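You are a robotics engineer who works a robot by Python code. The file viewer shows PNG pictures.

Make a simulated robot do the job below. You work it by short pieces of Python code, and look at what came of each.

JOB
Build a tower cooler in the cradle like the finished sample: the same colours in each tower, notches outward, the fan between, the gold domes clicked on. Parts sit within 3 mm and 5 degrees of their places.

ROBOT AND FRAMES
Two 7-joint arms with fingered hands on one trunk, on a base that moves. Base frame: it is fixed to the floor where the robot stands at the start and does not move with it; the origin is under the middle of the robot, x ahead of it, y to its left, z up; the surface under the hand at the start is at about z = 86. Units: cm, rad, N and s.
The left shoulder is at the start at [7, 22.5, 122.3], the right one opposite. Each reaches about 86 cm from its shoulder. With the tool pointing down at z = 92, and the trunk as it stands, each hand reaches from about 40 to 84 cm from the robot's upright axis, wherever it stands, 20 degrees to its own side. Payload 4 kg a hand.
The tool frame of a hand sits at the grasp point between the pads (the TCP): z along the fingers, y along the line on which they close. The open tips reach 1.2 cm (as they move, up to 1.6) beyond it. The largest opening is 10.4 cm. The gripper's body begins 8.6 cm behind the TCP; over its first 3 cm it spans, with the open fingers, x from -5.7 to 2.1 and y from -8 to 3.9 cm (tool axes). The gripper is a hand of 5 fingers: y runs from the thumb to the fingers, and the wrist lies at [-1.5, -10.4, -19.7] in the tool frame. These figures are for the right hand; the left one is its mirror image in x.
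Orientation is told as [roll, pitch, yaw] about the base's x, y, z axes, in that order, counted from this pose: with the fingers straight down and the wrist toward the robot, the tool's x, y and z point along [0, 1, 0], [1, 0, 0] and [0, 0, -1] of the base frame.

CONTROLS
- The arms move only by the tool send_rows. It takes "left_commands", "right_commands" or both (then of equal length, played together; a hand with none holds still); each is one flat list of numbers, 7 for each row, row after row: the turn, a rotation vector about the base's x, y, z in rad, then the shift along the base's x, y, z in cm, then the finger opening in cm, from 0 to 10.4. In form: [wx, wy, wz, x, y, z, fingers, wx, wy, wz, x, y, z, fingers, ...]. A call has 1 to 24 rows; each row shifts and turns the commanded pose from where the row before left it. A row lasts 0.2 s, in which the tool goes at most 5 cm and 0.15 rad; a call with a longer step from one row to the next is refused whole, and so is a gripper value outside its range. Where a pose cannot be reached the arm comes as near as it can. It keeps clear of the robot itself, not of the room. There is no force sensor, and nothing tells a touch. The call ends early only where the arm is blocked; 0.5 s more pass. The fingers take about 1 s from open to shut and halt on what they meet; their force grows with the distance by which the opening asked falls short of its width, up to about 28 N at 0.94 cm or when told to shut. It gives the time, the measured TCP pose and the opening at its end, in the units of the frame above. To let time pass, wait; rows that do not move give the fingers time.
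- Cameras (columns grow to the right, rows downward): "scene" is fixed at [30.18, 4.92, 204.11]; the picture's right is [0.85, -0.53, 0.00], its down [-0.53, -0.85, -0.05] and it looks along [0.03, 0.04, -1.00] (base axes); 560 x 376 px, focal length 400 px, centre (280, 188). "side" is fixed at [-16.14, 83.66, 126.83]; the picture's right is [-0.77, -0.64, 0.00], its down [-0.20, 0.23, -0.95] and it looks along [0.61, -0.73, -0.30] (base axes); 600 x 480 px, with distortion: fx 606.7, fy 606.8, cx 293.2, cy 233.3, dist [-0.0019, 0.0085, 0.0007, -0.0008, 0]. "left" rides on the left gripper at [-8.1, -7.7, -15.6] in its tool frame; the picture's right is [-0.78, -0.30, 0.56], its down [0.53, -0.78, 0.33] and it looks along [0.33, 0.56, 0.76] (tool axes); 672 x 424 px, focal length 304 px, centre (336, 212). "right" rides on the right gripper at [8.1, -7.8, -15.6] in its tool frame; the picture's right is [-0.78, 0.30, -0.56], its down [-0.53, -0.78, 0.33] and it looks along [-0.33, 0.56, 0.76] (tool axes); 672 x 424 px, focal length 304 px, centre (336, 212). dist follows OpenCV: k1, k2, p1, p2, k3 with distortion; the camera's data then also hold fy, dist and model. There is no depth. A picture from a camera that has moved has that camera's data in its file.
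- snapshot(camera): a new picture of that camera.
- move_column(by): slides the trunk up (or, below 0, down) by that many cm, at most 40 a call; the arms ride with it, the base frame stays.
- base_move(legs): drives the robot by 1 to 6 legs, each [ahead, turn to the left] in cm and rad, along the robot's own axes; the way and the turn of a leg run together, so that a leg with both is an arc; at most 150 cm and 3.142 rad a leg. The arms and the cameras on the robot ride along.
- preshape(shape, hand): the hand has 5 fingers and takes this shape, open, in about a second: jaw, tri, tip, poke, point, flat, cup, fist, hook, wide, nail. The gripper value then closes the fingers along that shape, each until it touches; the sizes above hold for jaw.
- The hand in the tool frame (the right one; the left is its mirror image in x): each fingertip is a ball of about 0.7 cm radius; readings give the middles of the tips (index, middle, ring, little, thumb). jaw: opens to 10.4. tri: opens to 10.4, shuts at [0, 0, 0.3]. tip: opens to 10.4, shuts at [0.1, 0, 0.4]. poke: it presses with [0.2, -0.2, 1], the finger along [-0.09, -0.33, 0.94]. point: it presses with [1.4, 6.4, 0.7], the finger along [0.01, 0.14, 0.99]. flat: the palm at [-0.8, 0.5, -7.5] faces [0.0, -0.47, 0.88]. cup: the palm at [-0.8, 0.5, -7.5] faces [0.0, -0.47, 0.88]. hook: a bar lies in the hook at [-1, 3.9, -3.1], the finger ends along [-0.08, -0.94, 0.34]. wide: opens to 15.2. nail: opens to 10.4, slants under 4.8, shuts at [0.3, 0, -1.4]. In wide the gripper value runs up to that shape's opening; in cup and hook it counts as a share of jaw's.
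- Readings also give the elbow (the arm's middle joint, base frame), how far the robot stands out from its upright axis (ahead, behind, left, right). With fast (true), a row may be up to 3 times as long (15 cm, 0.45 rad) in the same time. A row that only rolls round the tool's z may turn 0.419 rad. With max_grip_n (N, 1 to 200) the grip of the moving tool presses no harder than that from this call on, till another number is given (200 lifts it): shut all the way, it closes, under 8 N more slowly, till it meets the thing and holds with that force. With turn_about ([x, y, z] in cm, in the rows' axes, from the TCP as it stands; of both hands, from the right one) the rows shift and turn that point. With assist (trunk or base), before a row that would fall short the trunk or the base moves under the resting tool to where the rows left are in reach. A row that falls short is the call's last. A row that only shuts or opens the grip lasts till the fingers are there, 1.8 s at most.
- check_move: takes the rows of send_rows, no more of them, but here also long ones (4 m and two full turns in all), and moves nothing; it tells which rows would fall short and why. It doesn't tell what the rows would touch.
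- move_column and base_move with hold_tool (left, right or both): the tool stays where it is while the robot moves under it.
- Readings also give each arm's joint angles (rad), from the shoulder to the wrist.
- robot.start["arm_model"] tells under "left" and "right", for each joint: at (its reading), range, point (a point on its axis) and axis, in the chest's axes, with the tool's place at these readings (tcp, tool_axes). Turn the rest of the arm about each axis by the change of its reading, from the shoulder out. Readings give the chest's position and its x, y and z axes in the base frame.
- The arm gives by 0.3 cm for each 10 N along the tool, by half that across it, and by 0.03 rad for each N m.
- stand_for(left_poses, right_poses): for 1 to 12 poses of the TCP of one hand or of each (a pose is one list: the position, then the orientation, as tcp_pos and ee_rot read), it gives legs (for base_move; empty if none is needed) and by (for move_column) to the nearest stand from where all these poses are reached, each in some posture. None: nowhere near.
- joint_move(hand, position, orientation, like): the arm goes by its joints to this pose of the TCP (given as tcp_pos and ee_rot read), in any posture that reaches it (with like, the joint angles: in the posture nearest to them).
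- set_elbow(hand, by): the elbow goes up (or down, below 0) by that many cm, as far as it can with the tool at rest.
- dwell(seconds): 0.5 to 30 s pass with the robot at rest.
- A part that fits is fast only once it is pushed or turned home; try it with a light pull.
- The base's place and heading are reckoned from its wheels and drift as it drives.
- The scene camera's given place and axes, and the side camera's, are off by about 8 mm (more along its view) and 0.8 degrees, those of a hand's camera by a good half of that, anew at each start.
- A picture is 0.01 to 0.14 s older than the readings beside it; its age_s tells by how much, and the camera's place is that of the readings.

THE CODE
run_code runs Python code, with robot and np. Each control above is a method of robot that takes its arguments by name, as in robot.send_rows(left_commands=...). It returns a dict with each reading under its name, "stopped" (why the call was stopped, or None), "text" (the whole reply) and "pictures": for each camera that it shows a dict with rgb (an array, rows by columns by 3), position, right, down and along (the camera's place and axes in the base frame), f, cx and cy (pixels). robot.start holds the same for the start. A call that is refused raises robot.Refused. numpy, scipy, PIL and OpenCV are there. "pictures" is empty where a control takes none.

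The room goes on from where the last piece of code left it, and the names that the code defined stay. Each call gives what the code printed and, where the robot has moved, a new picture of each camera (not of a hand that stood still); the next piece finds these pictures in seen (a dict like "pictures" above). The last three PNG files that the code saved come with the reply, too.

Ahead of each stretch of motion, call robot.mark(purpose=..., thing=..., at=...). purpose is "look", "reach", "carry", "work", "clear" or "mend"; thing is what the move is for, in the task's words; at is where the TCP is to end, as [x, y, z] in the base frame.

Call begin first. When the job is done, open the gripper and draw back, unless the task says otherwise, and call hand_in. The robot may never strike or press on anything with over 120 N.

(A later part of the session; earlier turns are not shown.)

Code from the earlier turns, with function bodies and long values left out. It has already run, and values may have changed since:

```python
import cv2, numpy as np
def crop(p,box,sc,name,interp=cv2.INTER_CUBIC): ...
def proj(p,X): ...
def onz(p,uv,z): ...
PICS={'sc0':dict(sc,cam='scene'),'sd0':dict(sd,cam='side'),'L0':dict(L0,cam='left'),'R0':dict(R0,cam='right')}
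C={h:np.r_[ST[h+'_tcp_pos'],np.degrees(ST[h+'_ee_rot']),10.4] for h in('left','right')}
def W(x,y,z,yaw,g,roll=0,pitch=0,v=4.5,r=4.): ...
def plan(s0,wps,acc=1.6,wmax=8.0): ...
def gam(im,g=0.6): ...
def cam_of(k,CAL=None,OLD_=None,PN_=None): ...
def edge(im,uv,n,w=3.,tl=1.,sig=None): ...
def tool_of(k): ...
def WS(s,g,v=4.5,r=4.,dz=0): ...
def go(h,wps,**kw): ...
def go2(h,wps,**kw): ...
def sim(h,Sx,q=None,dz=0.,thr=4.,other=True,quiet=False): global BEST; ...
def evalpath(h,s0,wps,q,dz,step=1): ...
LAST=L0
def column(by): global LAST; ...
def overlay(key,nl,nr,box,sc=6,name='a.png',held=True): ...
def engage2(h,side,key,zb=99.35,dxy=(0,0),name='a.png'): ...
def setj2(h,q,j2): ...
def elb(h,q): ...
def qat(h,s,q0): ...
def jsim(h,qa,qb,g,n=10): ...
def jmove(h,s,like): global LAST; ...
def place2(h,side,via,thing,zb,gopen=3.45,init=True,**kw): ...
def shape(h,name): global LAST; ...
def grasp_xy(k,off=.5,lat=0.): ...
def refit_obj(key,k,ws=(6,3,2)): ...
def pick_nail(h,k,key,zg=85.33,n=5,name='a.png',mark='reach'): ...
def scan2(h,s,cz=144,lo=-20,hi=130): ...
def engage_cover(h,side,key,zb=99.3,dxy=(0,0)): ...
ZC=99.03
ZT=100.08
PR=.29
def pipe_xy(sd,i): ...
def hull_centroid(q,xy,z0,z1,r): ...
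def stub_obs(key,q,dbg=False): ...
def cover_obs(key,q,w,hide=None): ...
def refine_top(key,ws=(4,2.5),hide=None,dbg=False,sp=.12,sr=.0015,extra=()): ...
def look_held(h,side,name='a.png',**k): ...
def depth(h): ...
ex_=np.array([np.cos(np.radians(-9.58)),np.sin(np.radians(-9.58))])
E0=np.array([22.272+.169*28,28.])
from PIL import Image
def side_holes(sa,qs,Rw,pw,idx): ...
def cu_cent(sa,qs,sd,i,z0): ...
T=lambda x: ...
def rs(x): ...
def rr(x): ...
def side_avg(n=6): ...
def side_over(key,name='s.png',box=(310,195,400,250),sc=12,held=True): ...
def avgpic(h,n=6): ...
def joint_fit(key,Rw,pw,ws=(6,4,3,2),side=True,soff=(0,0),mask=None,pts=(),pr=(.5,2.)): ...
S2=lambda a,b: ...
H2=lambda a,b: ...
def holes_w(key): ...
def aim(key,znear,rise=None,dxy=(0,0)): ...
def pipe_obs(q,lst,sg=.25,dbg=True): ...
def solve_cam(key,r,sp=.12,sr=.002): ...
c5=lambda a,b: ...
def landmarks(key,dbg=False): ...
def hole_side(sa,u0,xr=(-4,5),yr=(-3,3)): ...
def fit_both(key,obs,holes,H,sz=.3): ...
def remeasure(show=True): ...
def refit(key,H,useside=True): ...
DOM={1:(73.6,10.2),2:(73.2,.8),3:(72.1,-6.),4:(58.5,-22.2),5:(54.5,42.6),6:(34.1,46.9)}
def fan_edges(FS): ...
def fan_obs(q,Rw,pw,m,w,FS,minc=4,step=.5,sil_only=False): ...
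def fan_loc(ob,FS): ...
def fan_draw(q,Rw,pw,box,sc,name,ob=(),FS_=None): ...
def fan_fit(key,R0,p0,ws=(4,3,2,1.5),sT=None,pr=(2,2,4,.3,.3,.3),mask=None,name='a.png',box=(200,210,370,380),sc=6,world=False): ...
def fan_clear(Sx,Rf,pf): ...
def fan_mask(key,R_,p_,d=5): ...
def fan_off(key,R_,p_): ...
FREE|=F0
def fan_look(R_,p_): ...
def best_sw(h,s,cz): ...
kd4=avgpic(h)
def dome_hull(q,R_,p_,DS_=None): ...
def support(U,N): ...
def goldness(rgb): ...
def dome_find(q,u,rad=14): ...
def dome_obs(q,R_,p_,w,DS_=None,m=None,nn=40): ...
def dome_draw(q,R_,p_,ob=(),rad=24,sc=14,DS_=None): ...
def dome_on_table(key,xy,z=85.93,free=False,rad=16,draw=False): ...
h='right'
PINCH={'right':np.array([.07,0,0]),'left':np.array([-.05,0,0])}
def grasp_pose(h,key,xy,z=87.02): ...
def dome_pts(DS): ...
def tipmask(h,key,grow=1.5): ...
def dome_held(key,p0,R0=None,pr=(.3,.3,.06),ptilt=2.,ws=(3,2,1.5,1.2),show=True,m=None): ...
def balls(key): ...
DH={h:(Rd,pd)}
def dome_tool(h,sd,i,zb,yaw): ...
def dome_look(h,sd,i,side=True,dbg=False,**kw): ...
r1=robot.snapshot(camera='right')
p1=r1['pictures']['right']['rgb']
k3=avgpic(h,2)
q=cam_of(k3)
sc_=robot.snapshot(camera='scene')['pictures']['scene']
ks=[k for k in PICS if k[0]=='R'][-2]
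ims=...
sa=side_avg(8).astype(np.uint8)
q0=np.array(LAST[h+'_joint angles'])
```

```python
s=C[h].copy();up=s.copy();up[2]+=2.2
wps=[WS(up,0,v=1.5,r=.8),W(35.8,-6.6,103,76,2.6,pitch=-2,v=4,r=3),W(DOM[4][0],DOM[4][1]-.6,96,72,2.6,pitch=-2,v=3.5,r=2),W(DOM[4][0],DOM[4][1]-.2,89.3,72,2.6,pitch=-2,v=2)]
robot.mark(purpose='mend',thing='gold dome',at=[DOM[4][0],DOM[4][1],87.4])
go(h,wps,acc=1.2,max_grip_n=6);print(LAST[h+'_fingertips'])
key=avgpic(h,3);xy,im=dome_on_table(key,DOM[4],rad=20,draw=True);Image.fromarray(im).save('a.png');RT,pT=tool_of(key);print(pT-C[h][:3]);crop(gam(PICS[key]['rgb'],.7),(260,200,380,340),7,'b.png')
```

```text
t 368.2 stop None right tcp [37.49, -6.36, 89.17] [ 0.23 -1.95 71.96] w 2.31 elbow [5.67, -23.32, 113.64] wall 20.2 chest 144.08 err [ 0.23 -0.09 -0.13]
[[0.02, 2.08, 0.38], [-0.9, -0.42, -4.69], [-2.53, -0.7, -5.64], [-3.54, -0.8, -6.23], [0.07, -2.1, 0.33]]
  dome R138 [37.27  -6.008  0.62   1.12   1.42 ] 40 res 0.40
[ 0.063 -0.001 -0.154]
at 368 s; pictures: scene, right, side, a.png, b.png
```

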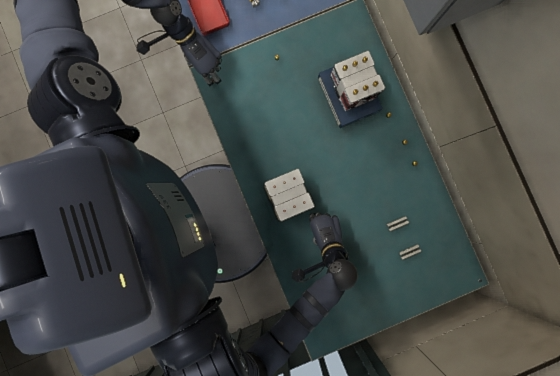

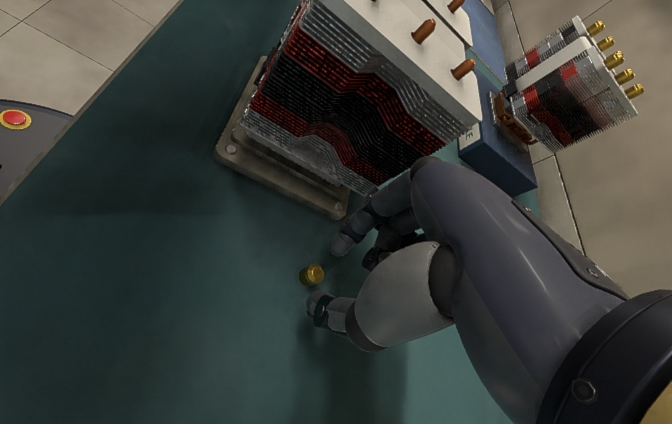

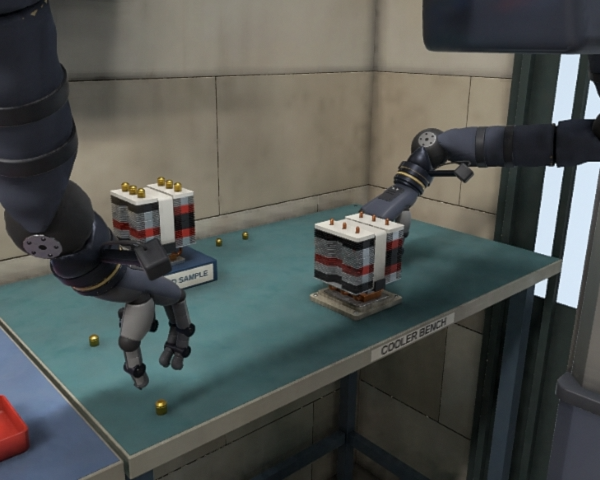

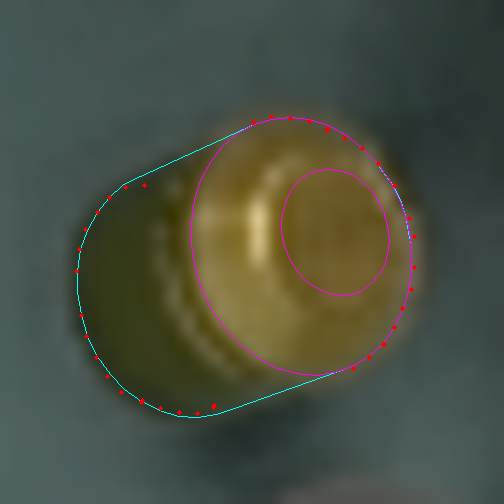

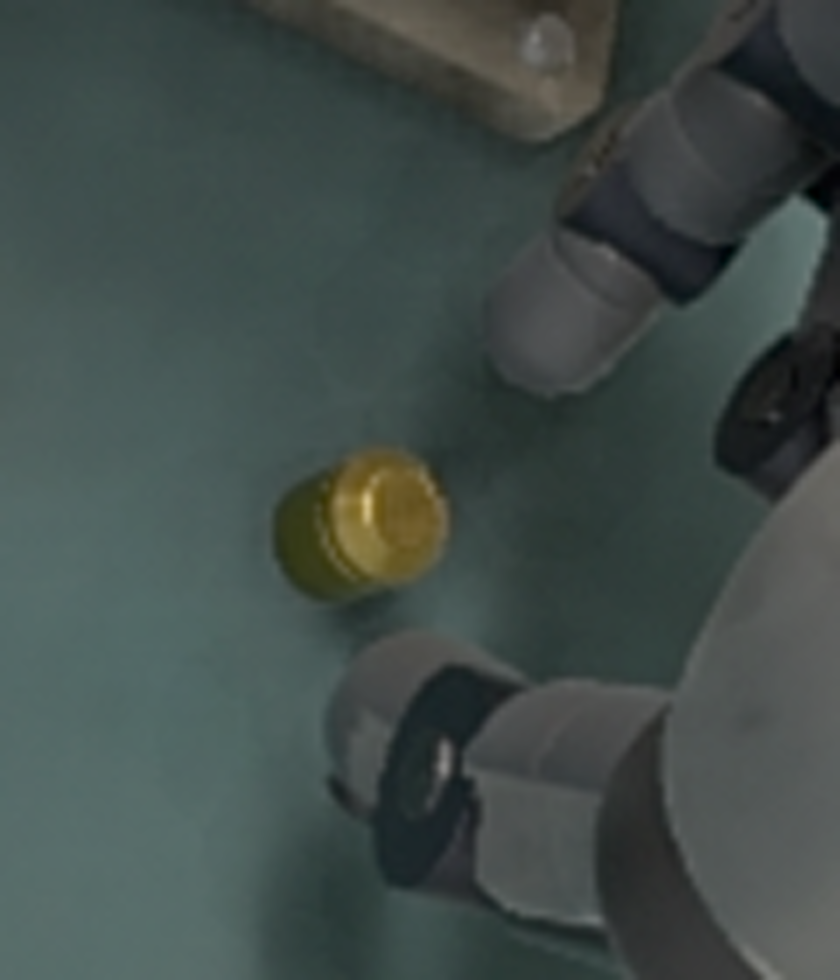

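```python
PINCH['right']=np.array([.06,.03,1.38])
def dome_grasp(h,key,xy,n=6,g0=2.4):
    RT,pT=tool_of(key);s=PICS[key]['cmd'].copy();s[:3]+=np.r_[xy,85.93]-RT@PINCH[h]-pT;dz=C[h][2]-s[2]
    wps=[WS(s,g0,v=1.2 if dz<3 else 2.5,dz=min(1.2,dz*.75),r=.4),WS(s,g0,v=.6)]
    go2(h,wps,tail=.5,n=n,acc=.9);print('  tips',np.array(LAST[h+'_fingertips'])[[0,4]].tolist())
    avgpic(h,1);k2=avgpic(h,3);RT,pT=tool_of(k2);Rd,pd,im=dome_held(k2,np.r_[PINCH[h][:2],pT[2]-85.93],R0=RT.T@np.eye(3),pr=(.4,.4,.03),ptilt=5);print('  tcp',pT,'lean in world',np.degrees((RT@Rd)[:2,2]).round(1));Image.fromarray(im).save('a.png');DH[h]=(Rd,pd);return k2
k2=dome_grasp(h,key,xy)
```

```text
t 370.3 stop None right tcp [37.13, -6.26, 87.43] [ 0.23 -1.95 71.96] w 0.82 elbow [5.46, -22.52, 113.79] wall 21.0 chest 144.06 err [-0.12 -0.16 -0.03]
  tips [[0.08, 1.13, 0.42], [0.02, -1.15, 0.37]]
  dome held: n 26 res 0.33 bottom [-0.012 -0.021  1.397] up [-0.04   0.034 -0.999]
  tcp [37.163 -6.153 87.329] lean in world [ 2.3 -0.7]
at 370 s; pictures: scene, right, side, a.png
```

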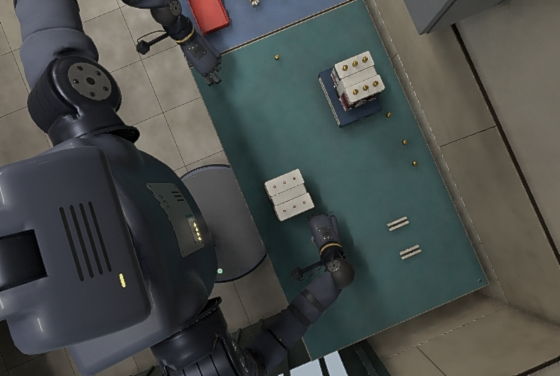

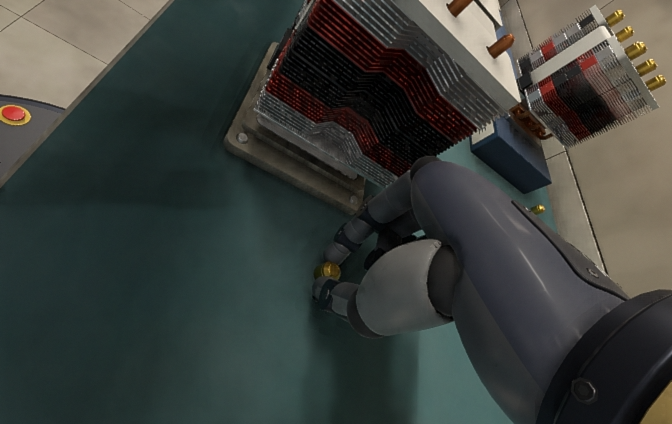

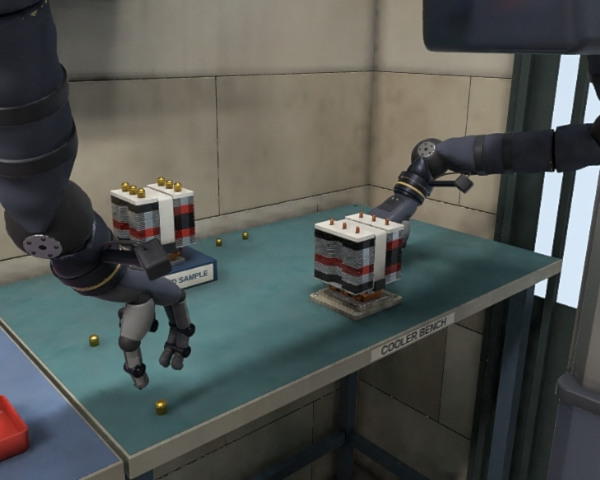

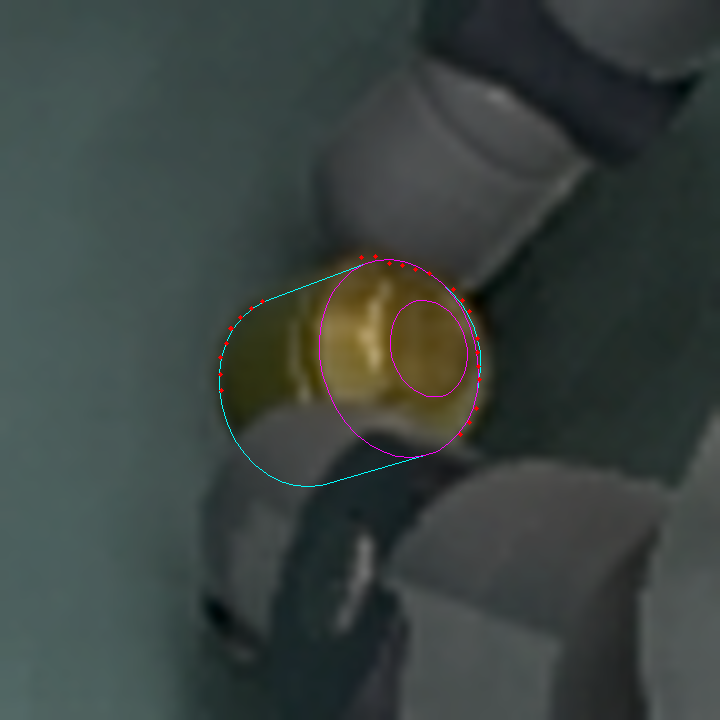

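```python
def stubs_side(key):
    sa=PICS['s'+key]['rgb'].astype(float);qs=cam_of('s'+key);out=[]
    for sd,i in sorted(FREE):
        c,A,hl=hull_centroid(qs,pipe_xy(sd,i),ZC,ZT,PR);m=np.zeros(sa.shape[:2],np.uint8);cv2.fillConvexPoly(m,np.round(hl-.5).astype(np.int32),1);m1=cv2.dilate(m,np.ones((7,7),np.uint8))>0
        w=np.clip(sa[...,0]-sa[...,2]-18,0,None)*m1;yy,xx=np.mgrid[:sa.shape[0],:sa.shape[1]];out.append(np.array([(w*(xx+.5)).sum(),(w*(yy+.5)).sum()])/w.sum()-c)
    return np.array(out)
print(stubs_side(kd4).round(2).T);print(stubs_side(k2).round(2).T)
sc_=np.mean([robot.snapshot(camera='scene')['pictures']['scene']['rgb'].astype(float) for _ in range(5)],0)
def scene_stubs(im):
    qq=cam_of('sc_now');out=[]
    for sd,i in sorted(FREE):
        u=proj(qq,np.r_[pipe_xy(sd,i),99.6])[0];x,y=int(u[0]),int(u[1]);sub=im[y-3:y+4,x-3:x+4].astype(float).mean(2);w=np.clip(np.median(sub)-sub-6,0,None);yy,xx=np.mgrid[y-3:y+4,x-3:x+4]
        uu=np.array([(w*(xx+.5)).sum(),(w*(yy+.5)).sum()])/w.sum();out.append(np.array(onz(qq,uu,99.6))[:2]-pipe_xy(sd,i))
    return np.array(out)
print(scene_stubs(sc_).round(2).T)
print(pipe_obs(cam_of(k2),[(-1,0),(-1,-1)]) and '')
print([k for k in PICS if PICS[k]['cam']=='scene'])
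A=cv2.resize(gam(PICS['s'+kd4]['rgb'],.75)[205:325,300:415],None,fx=7,fy=7,interpolation=cv2.INTER_CUBIC);B=cv2.resize(gam(PICS['s'+k2]['rgb'],.75)[205:325,300:415],None,fx=7,fy=7,interpolation=cv2.INTER_CUBIC);Image.fromarray(np.hstack([A,B])).save('s.png')
```

```text
[[-0.08 -0.3  -0.32 -0.2  -0.16 -0.29]
 [-0.02 -0.11  0.03 -0.19 -0.44 -0.32]]
[[ 0.48  0.33  0.3   0.37  0.31  0.29]
 [ 0.52  0.08  0.14  0.1  -0.24 -0.11]]
[[-0.14 -0.11 -0.12 -0.05 -0.02 -0.02]
 [-0.   -0.01 -0.01 -0.04 -0.05 -0.03]]
   pipe -1 0 [-4.97  6.27] 0.5
   pipe -1 -1 [-1.27  1.21] 0.85

['sc0', 'sc1', 'sc_w2', 'sc_now']
at 370 s; pictures: s.png
```

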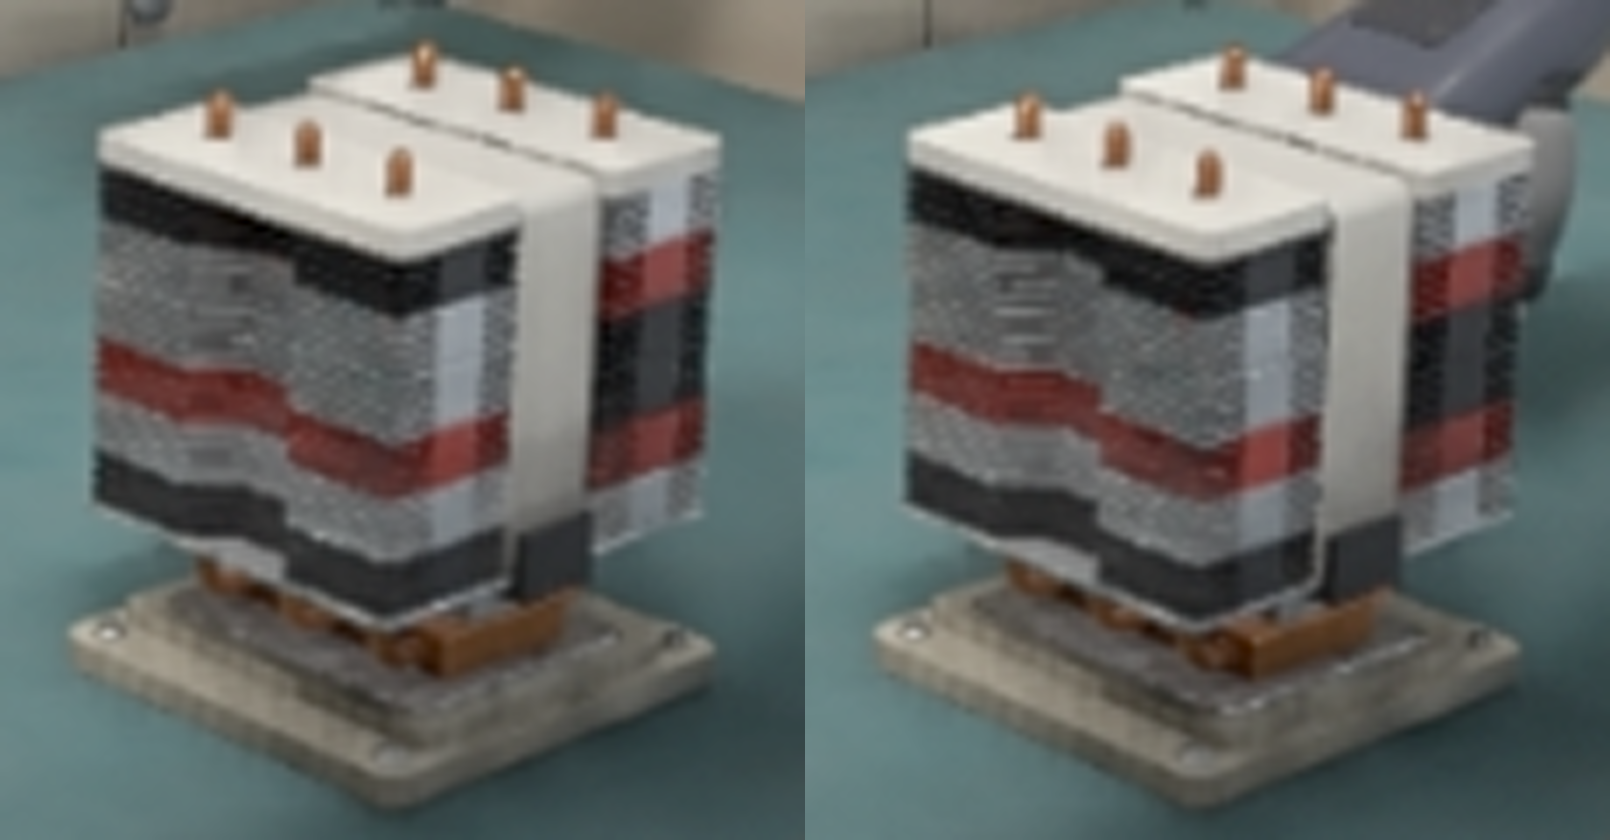

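```python
SOFF=np.array([.55,.2]);g=.5
def dome_carry(h,sd,i,yaw,vias,bias,zb=100.6,dry=False,acc=1.2):
    g=C[h][6];sT=dome_tool(h,sd,i,zb,yaw);sT[:3]-=bias;s0=C[h].copy();v0=s0.copy();v0[2]+=2.5
    vs=[np.r_[v[:3],s0[3],s0[4],v[3]] for v in vias];d=vs[-1][:2]-sT[:2];v2=sT.copy();v2[:3]+=np.r_[d/np.linalg.norm(d)*1.2,1.8]
    wps=[WS(v0,g,v=2.,r=1.5)]+[WS(v,g,v=4.3,r=4) for v in vs]+[WS(v2,g,v=4.,r=1.3),WS(sT,g,v=1.)]
    Sx=plan(C[h],wps,acc=acc);sim(h,Sx);m=evalpath(h,C[h],wps,LAST[h+'_joint angles'],0)[1];print('  ',m)
    if dry: print(Sx[:,[0,1,2,5]].round(1));return
    assert m['wall']>3
    robot.mark(purpose='carry',thing='gold dome',at=[float(sT[0]),float(sT[1]),100.5]);go(h,wps,acc=acc);print('  tips',np.array(LAST[h+'_fingertips'])[[0,4]].tolist())
dome_carry(h,-1,1,80.8,[(36.5,-6.6,103,76)],np.array([-.22,.03,-.18]))
key,e,pw,Rw=dome_look(h,-1,1,dbg=True)
```

```text
sim right 10 rows ikerr 0.001 sw 26 elbow [  6. -23. 114.] q2 0.42 near limits {} {'table/hand': (0.7, 1), 'cooler/hand': (0.9, 10), 'cooler/palm': (3.0, 2), 'plates/hand': (1.3, 2), 'plates/palm': (1.2, 2)}
   {'wall': 6.43, 'torso': 9.26, 'j4': 0.26, 'j6': 0.53, 'j2': 0.42, 'obs': 10.34, 'err': 0.0, 'jo': 0.98}
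 t 372.7 stop None right tcp [32.46, 2.54, 102.23] [-0.06 -2.06 80.5 ] w 0.86 elbow [5.3, -22.6, 113.6] wall 20.9 chest 144.09 err [0.04 0.09 0.05]
  tips [[0.08, 1.13, 0.42], [0.11, -1.06, 0.36]]
  dome held: n 26 res 0.33 bottom [-0.009 -0.01   1.404] up [ 0.039  0.027 -0.999]
1 1 [-0.11  0.48] 0.89
  top: stubs 1 edges 13 res [ 0.1 -0.2] 0.52 PN [0.01 0.01 0.02] [-0.04  0.17  0.02] tool-cmd [ 0.03  0.2  -0.04]
  dome need [-0.249 -0.172] bottom z 100.73 lean [-2.5  0.1]
at 373 s; pictures: scene, right, side, a.png, s.png
```

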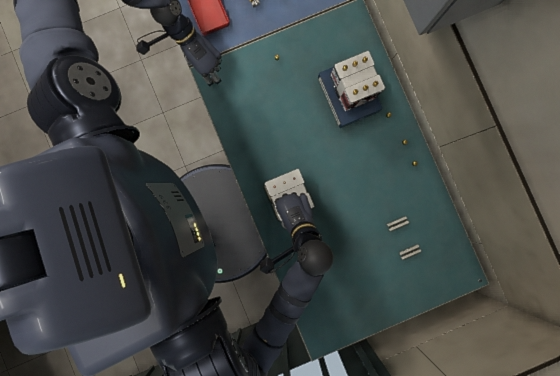

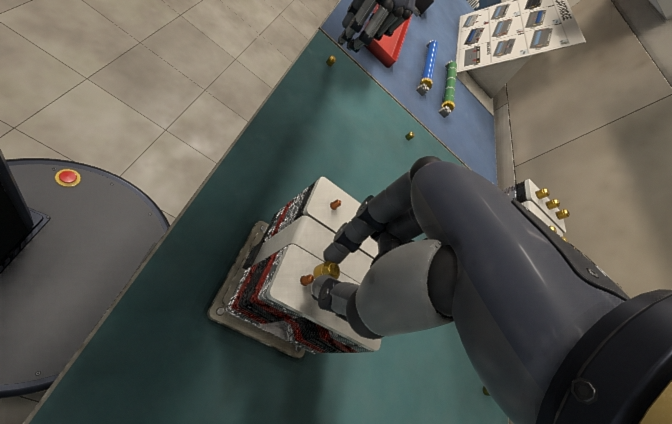

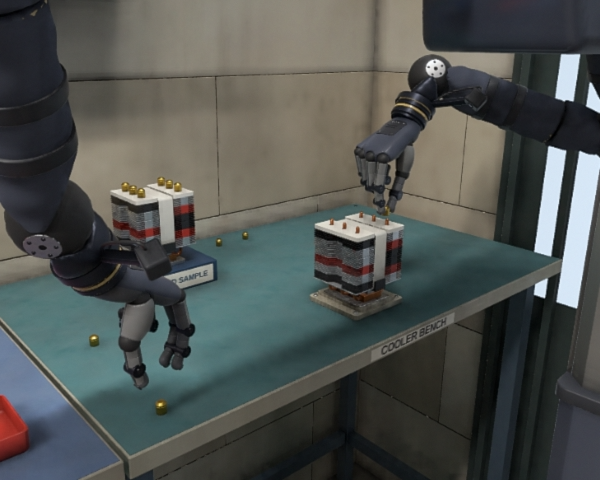

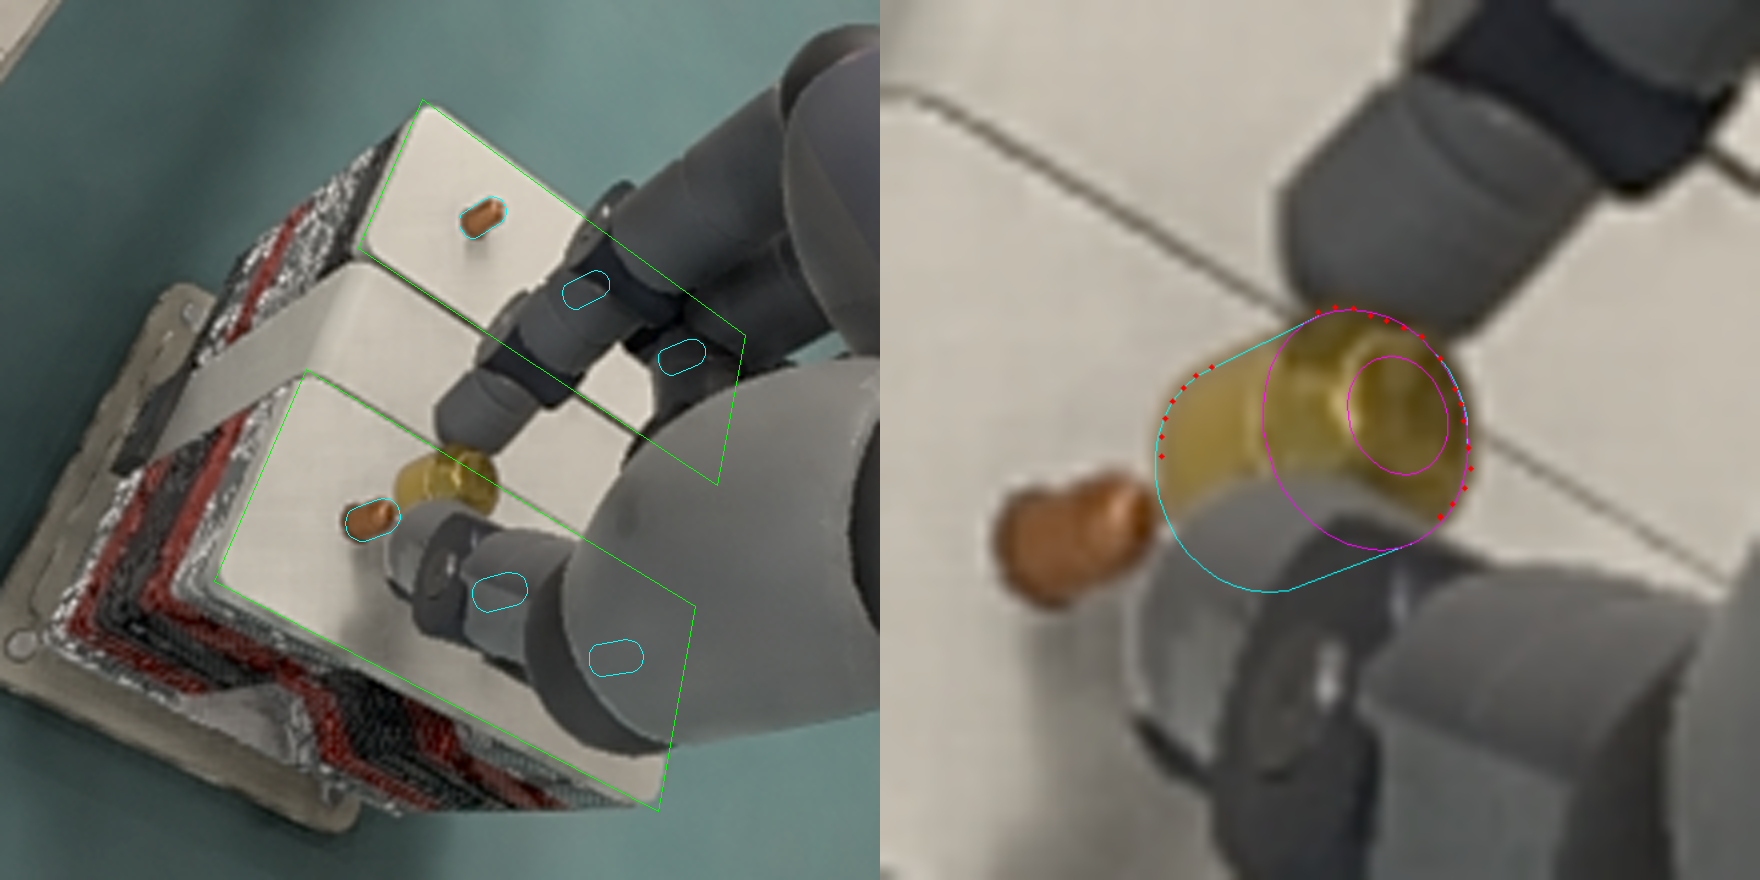

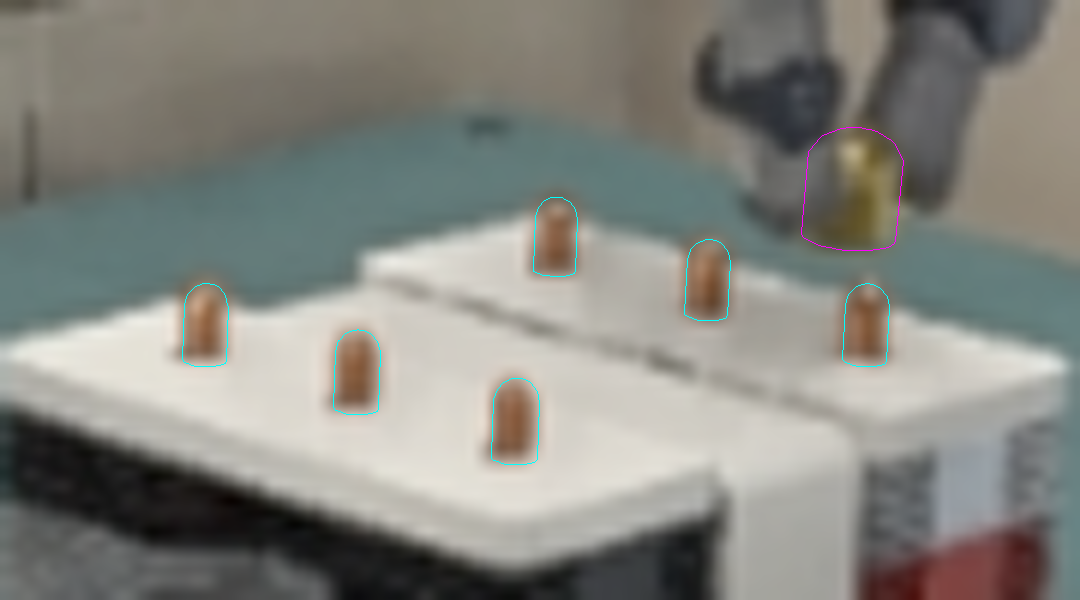

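```python
def stub_direct(q,sd,i,hide=None):
    im=q['rgb'].astype(float);xy=pipe_xy(sd,i);c,A,hl=hull_centroid(q,xy,ZC,ZT,PR);cu=im[...,0]-im[...,1];out=[]
    U=hl;ang=np.linspace(0,2*np.pi,24,endpoint=False);N=np.c_[np.cos(ang),np.sin(ang)]
    # only the round foot of the stub, on the white cover
    a=np.linspace(0,2*np.pi,72,endpoint=False);X=np.c_[xy[0]+.3*np.cos(a),xy[1]+.3*np.sin(a),np.full(72,ZC)];Ub=proj(q,X);ax=proj(q,np.r_[xy,ZT])[0]-proj(q,np.r_[xy,ZC])[0];ax/=np.linalg.norm(ax)
    for n_ in N:
        if n_@ax>.05: continue
        j=(Ub@n_).argmax()
        if hide is not None and hide[int(Ub[j,1]),int(Ub[j,0])]: continue
        o=edge(im,Ub[j],n_,2.,.5)
        if o and o[1]>15: out.append((X[j],Ub[j]+o[0]*n_,n_,.45))
    return out
q=cam_of(key);ex_obs=stub_direct(q,-1,1);print([round(float((o[1]-proj(q,o[0])[0])@o[2]),1) for o in ex_obs])
F0=set(FREE);FREE.discard((-1,1));refine_top(key,extra=ex_obs);FREE.update(F0)
RT,pT=tool_of(key);Rd,pd=DH[h];pw=pT+RT@pd;print(pipe_xy(-1,1)-pw[:2],pw[2])
def side_dome(key,h):
    qs=cam_of('s'+key);RT,pT=tool_of(key);Rd,pd=DH[h];Rw,pw=RT@Rd,pT+RT@pd;im=qs['rgb'].astype(float);G=im[...,0]*.5+im[...,1]*.5-im[...,2]
    U=dome_hull(qs,Rw,pw)+SOFF;print('  side model box',U.min(0).round(1),U.max(0).round(1));x0,y0=int(U[:,0].min())-2,int(U[:,1].min())-2;print(x0,y0);print(G[y0:y0+24,x0:x0+13].round(0).astype(int))
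side_dome(key,h)
```

```text
[0.5, 0.5, 0.6, 0.6, 0.8, 1.1, 1.0, 1.2, 1.3, 1.2, 1.5, 1.3]
  top: stubs 1 edges 25 res [-0.5 -0.5] 0.35 PN [-0.03 -0.    0.09] [ 0.08  0.23 -0.05] tool-cmd [ 0.14  0.26 -0.12]
[-0.361 -0.232] 100.65652812024814
  side model box [381. 206.] [389.4 216.3]
378 204
[[ -4  -6  -6  -7  -6  -4   2  10  14   9   4   0  -2]
 [ -2  -5  -7  -6  -5  -2   6  16  22  18   9   2  -1]
 [  1  -3  -4  -6  -5   0  10  27  34  30  19   8   2]
 [  2   0  -2  -3  -2   2  14  35  47  44  30  15   4]
 [  4   2   2   0   0   4  14  34  50  50  39  24   9]
 [  4   2   2   2   2   3  10  28  44  52  44  29  12]
 [  2   3   2   2   1   2   8  22  39  49  46  32  15]
 [  2   2   2   2   2   2   8  21  36  46  44  31  16]
 [ -1   2   2   2   4   6  14  26  38  46  43  29  15]
 [ -2  -1   2   4   8  14  22  31  41  44  38  24   9]
 [ -6  -3   0   7  13  20  24  32  36  37  30  15   2]
 [ -8  -6  -2   2   9  14  16  20  23  21  15   4  -6]
 [ -7  -7  -6  -4   0   2   2   4   6   6   1  -4  -9]
 [ -1  -4  -5  -5  -6  -6  -6  -2   2   2  -2  -8 -10]
 [  6   4   1  -2  -2  -4  -2   2  11  14   6  -4 -10]
 [ 10   8   6   5   4   4   6  16  27  30  18   2  -6]
 [ 11  10  10   9   8  10  14  26  38  39  27  10  -2]
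 [ 11  11  10  10  11  13  18  32  44  44  32  16   6]
 [ 11  10  11  11  11  14  20  34  45  46  34  20  12]
 [ 12  12  12  11  10  13  20  32  41  41  30  20  14]
 [ 12  12  10  12  11  12  18  26  32  32  25  18  13]
 [ 12  11  10  11  12  12  14  18  21  22  18  16  14]
 [ 11  11  10  12  12  12  12  14  15  15  14  14  14]
 [ 12  11  10  11  11  12  12  12  13  12  12  12  12]]
at 373 s; pictures: none, as the robot has not moved
```

```python
s=C[h].copy();s[:2]+=[-.265,-.185];s[2]+=100.25-100.73
go(h,[WS(s,g,v=.35)],acc=.6)
key,e,pw,Rw=dome_look(h,-1,1)
```

```text
t 373.4 stop None right tcp [32.14, 2.32, 101.63] [-0.06 -2.06 80.62] w 0.86 elbow [5.17, -23.0, 113.62] wall 20.5 chest 144.09 err [-0.02  0.05 -0.07]
  dome held: n 26 res 0.16 bottom [-0.02  -0.004  1.404] up [ 0.047  0.023 -0.999]
  top: stubs 1 edges 14 res [ 0.1 -0.2] 0.39 PN [-0.   -0.01  0.01] [0.03 0.1  0.04] tool-cmd [-0.02  0.08 -0.13]
  dome need [0.049 0.125] bottom z 100.16 lean [-3.  -0.2]
at 373 s; pictures: scene, right, side, a.png, s.png
```

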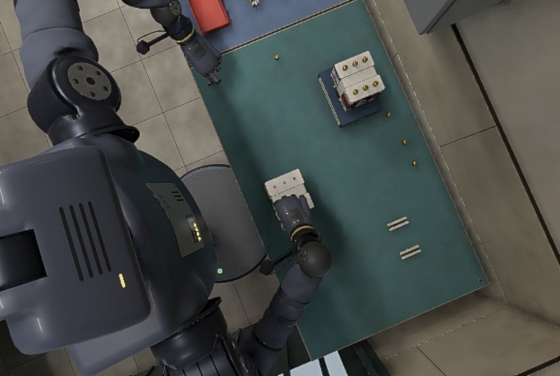

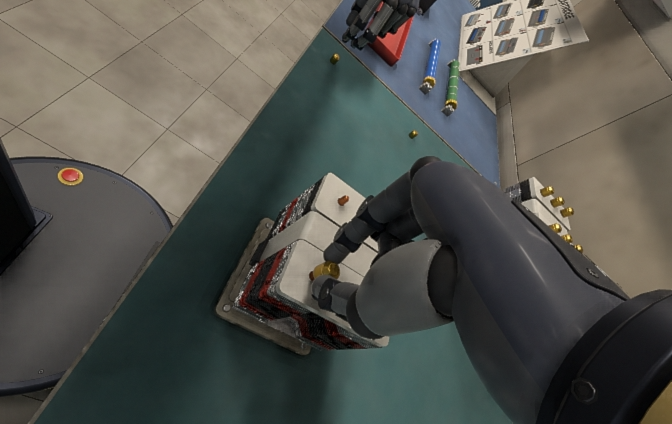

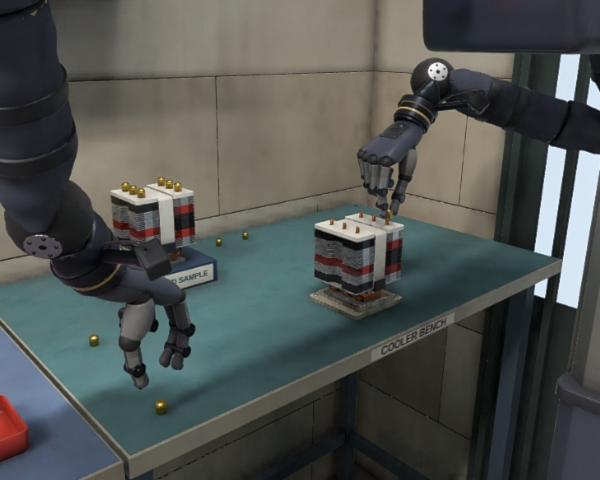

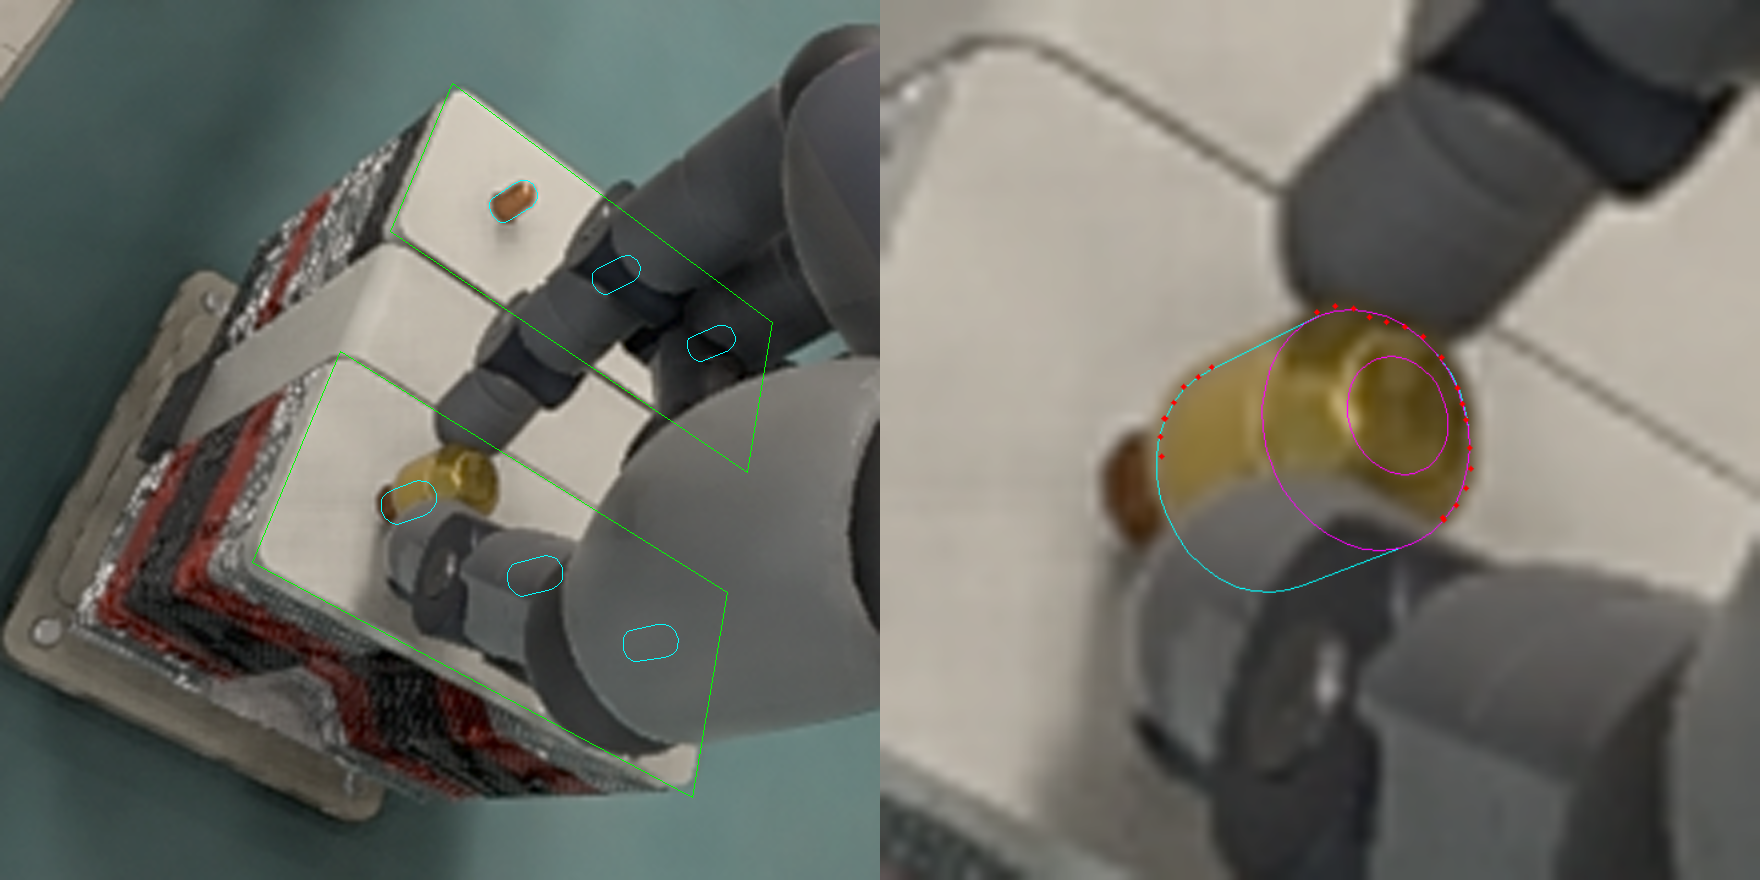

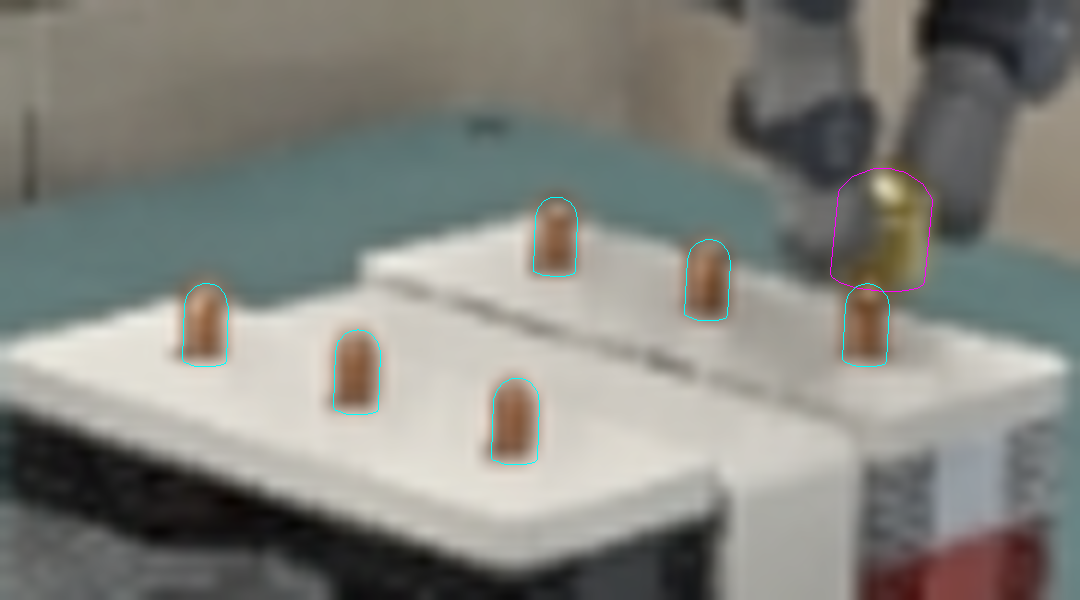

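```python
s=C[h].copy();s[:2]+=e*.7;s[2]-=.33;v=s.copy();v[2]=C[h][2]
go(h,[WS(v,g,v=.2,r=.02),WS(s,g,v=.25)],acc=.6);print(np.array(LAST[h+'_fingertips'])[[0,4]].tolist())
key,e,pw,Rw=dome_look(h,-1,1,pr=(.2,.2,.15),ptilt=4)
```

```text
t 374.1 stop None right tcp [32.33, 2.38, 101.44] [-0.06 -2.06 80.5 ] w 0.86 elbow [5.14, -23.03, 113.62] wall 20.4 chest 144.09 err [0.14 0.03 0.07]
[[0.08, 1.13, 0.42], [0.11, -1.06, 0.36]]
  dome held: n 27 res 0.28 bottom [-0.02   0.012  1.394] up [ 0.048  0.003 -0.999]
  top: stubs 1 edges 14 res [ 0.1 -0.2] 0.54 PN [-0.03 -0.    0.01] [-0.01 -0.   -0.02] tool-cmd [-0.02  0.14 -0.09]
  dome need [ 0.013 -0.043] bottom z 99.88 lean [-3.1 -1.3]
at 374 s; pictures: scene, side, a.png, s.png
```

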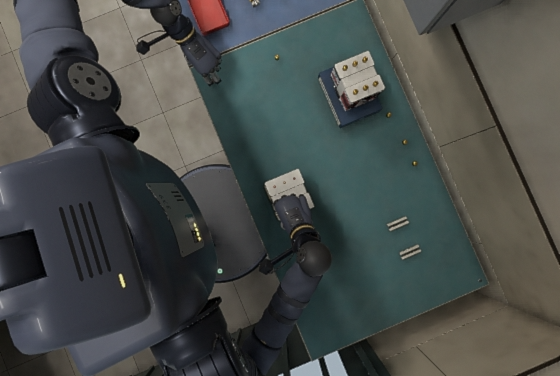

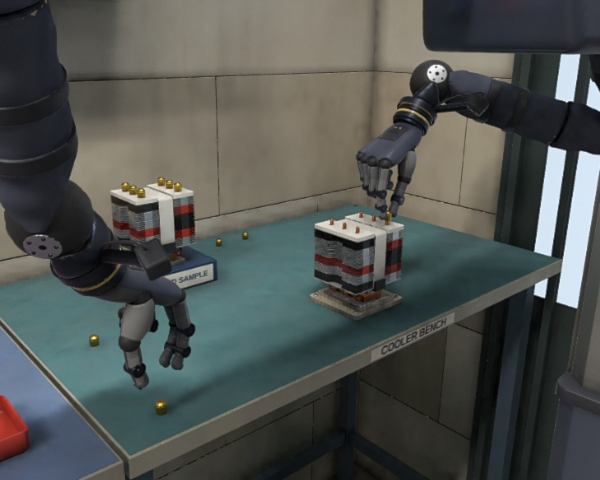

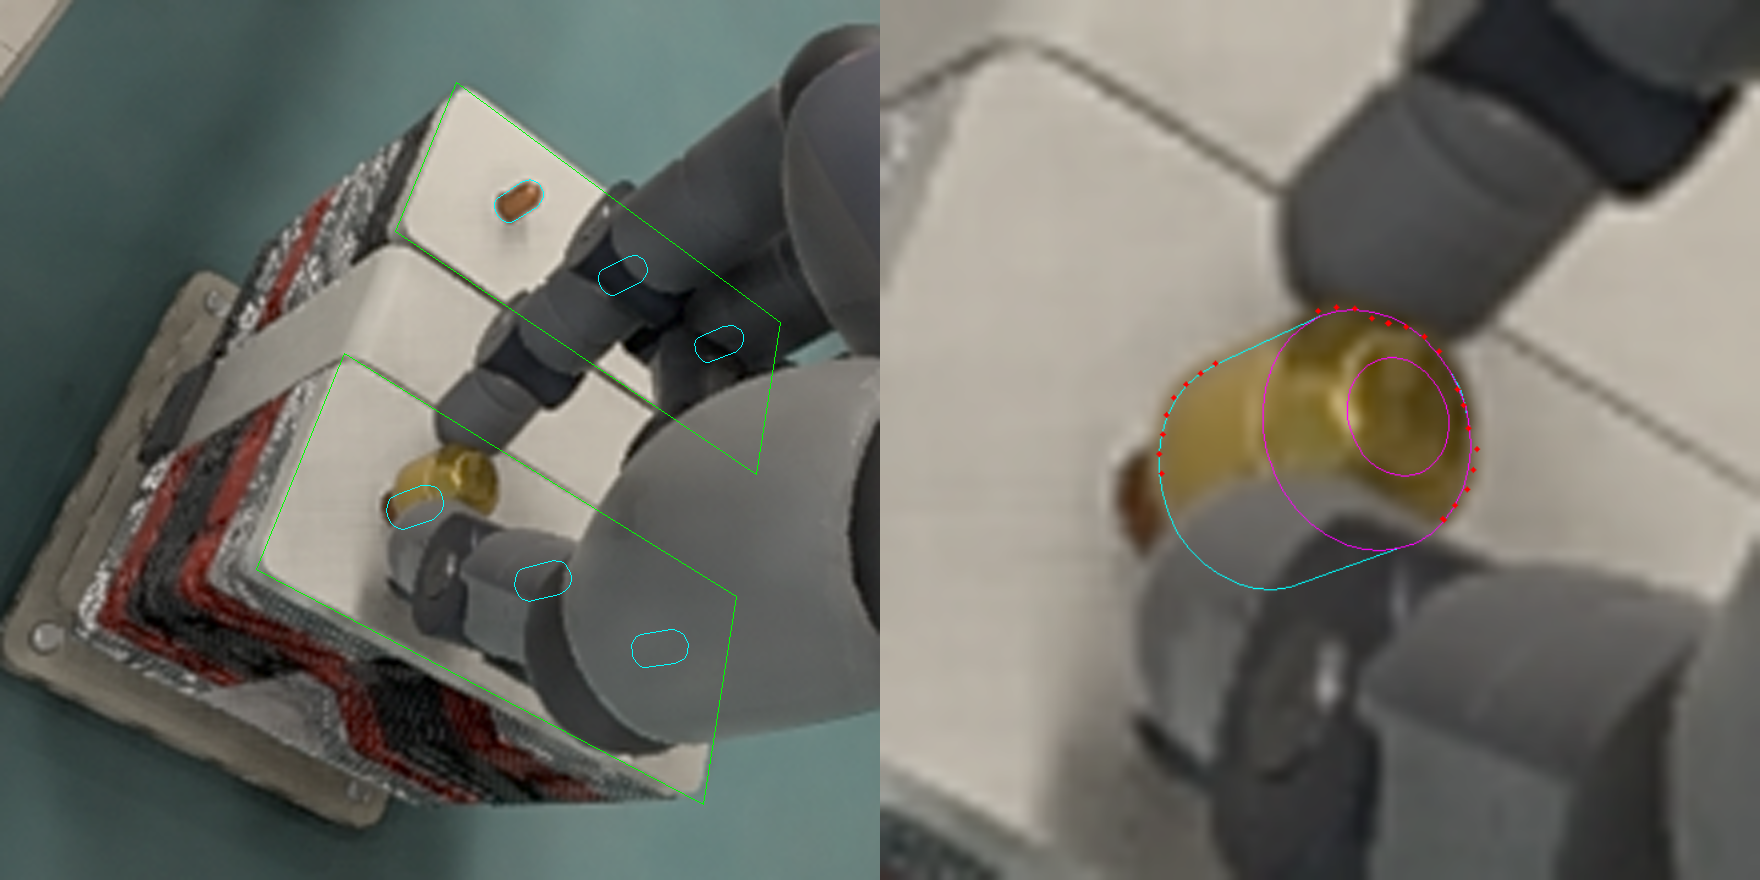

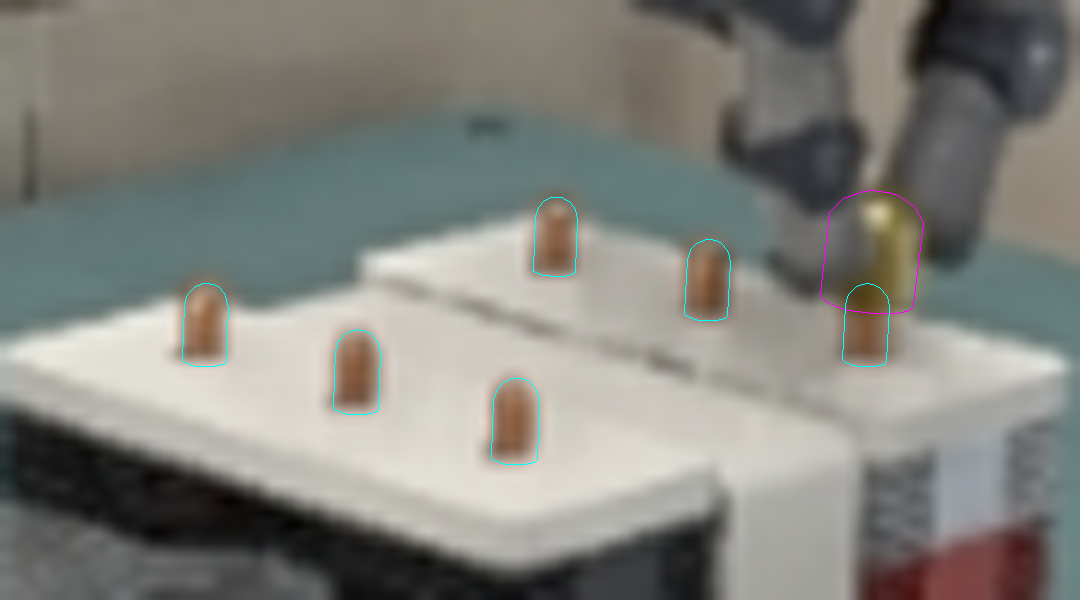

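```python
h='right'
key,e,pw,Rw=dome_look(h,-1,1,pr=(.2,.2,.15),ptilt=4)
print(LAST['right_fingertips'])
r=robot.snapshot(camera='right');Image.fromarray(gam(r['pictures']['right']['rgb'],.7)).resize((1344,848),Image.BICUBIC).save('full.png')
```

```text
dome held: n 27 res 0.16 bottom [-0.017  0.021  1.39 ] up [ 0.047 -0.012 -0.999]
  top: stubs 1 edges 14 res [ 0.1 -0.2] 0.55 PN [-0.03 -0.    0.01] [-0.01 -0.   -0.02] tool-cmd [-0.02  0.14 -0.09]
  dome need [ 0.015 -0.052] bottom z 99.89 lean [-3.2 -2.2]
[[0.08, 1.13, 0.42], [-0.77, -0.15, -5.94], [-2.51, -0.36, -6.57], [-3.63, -0.58, -7.11], [0.11, -1.06, 0.36]]
at 374 s; pictures: a.png, s.png, full.png
```

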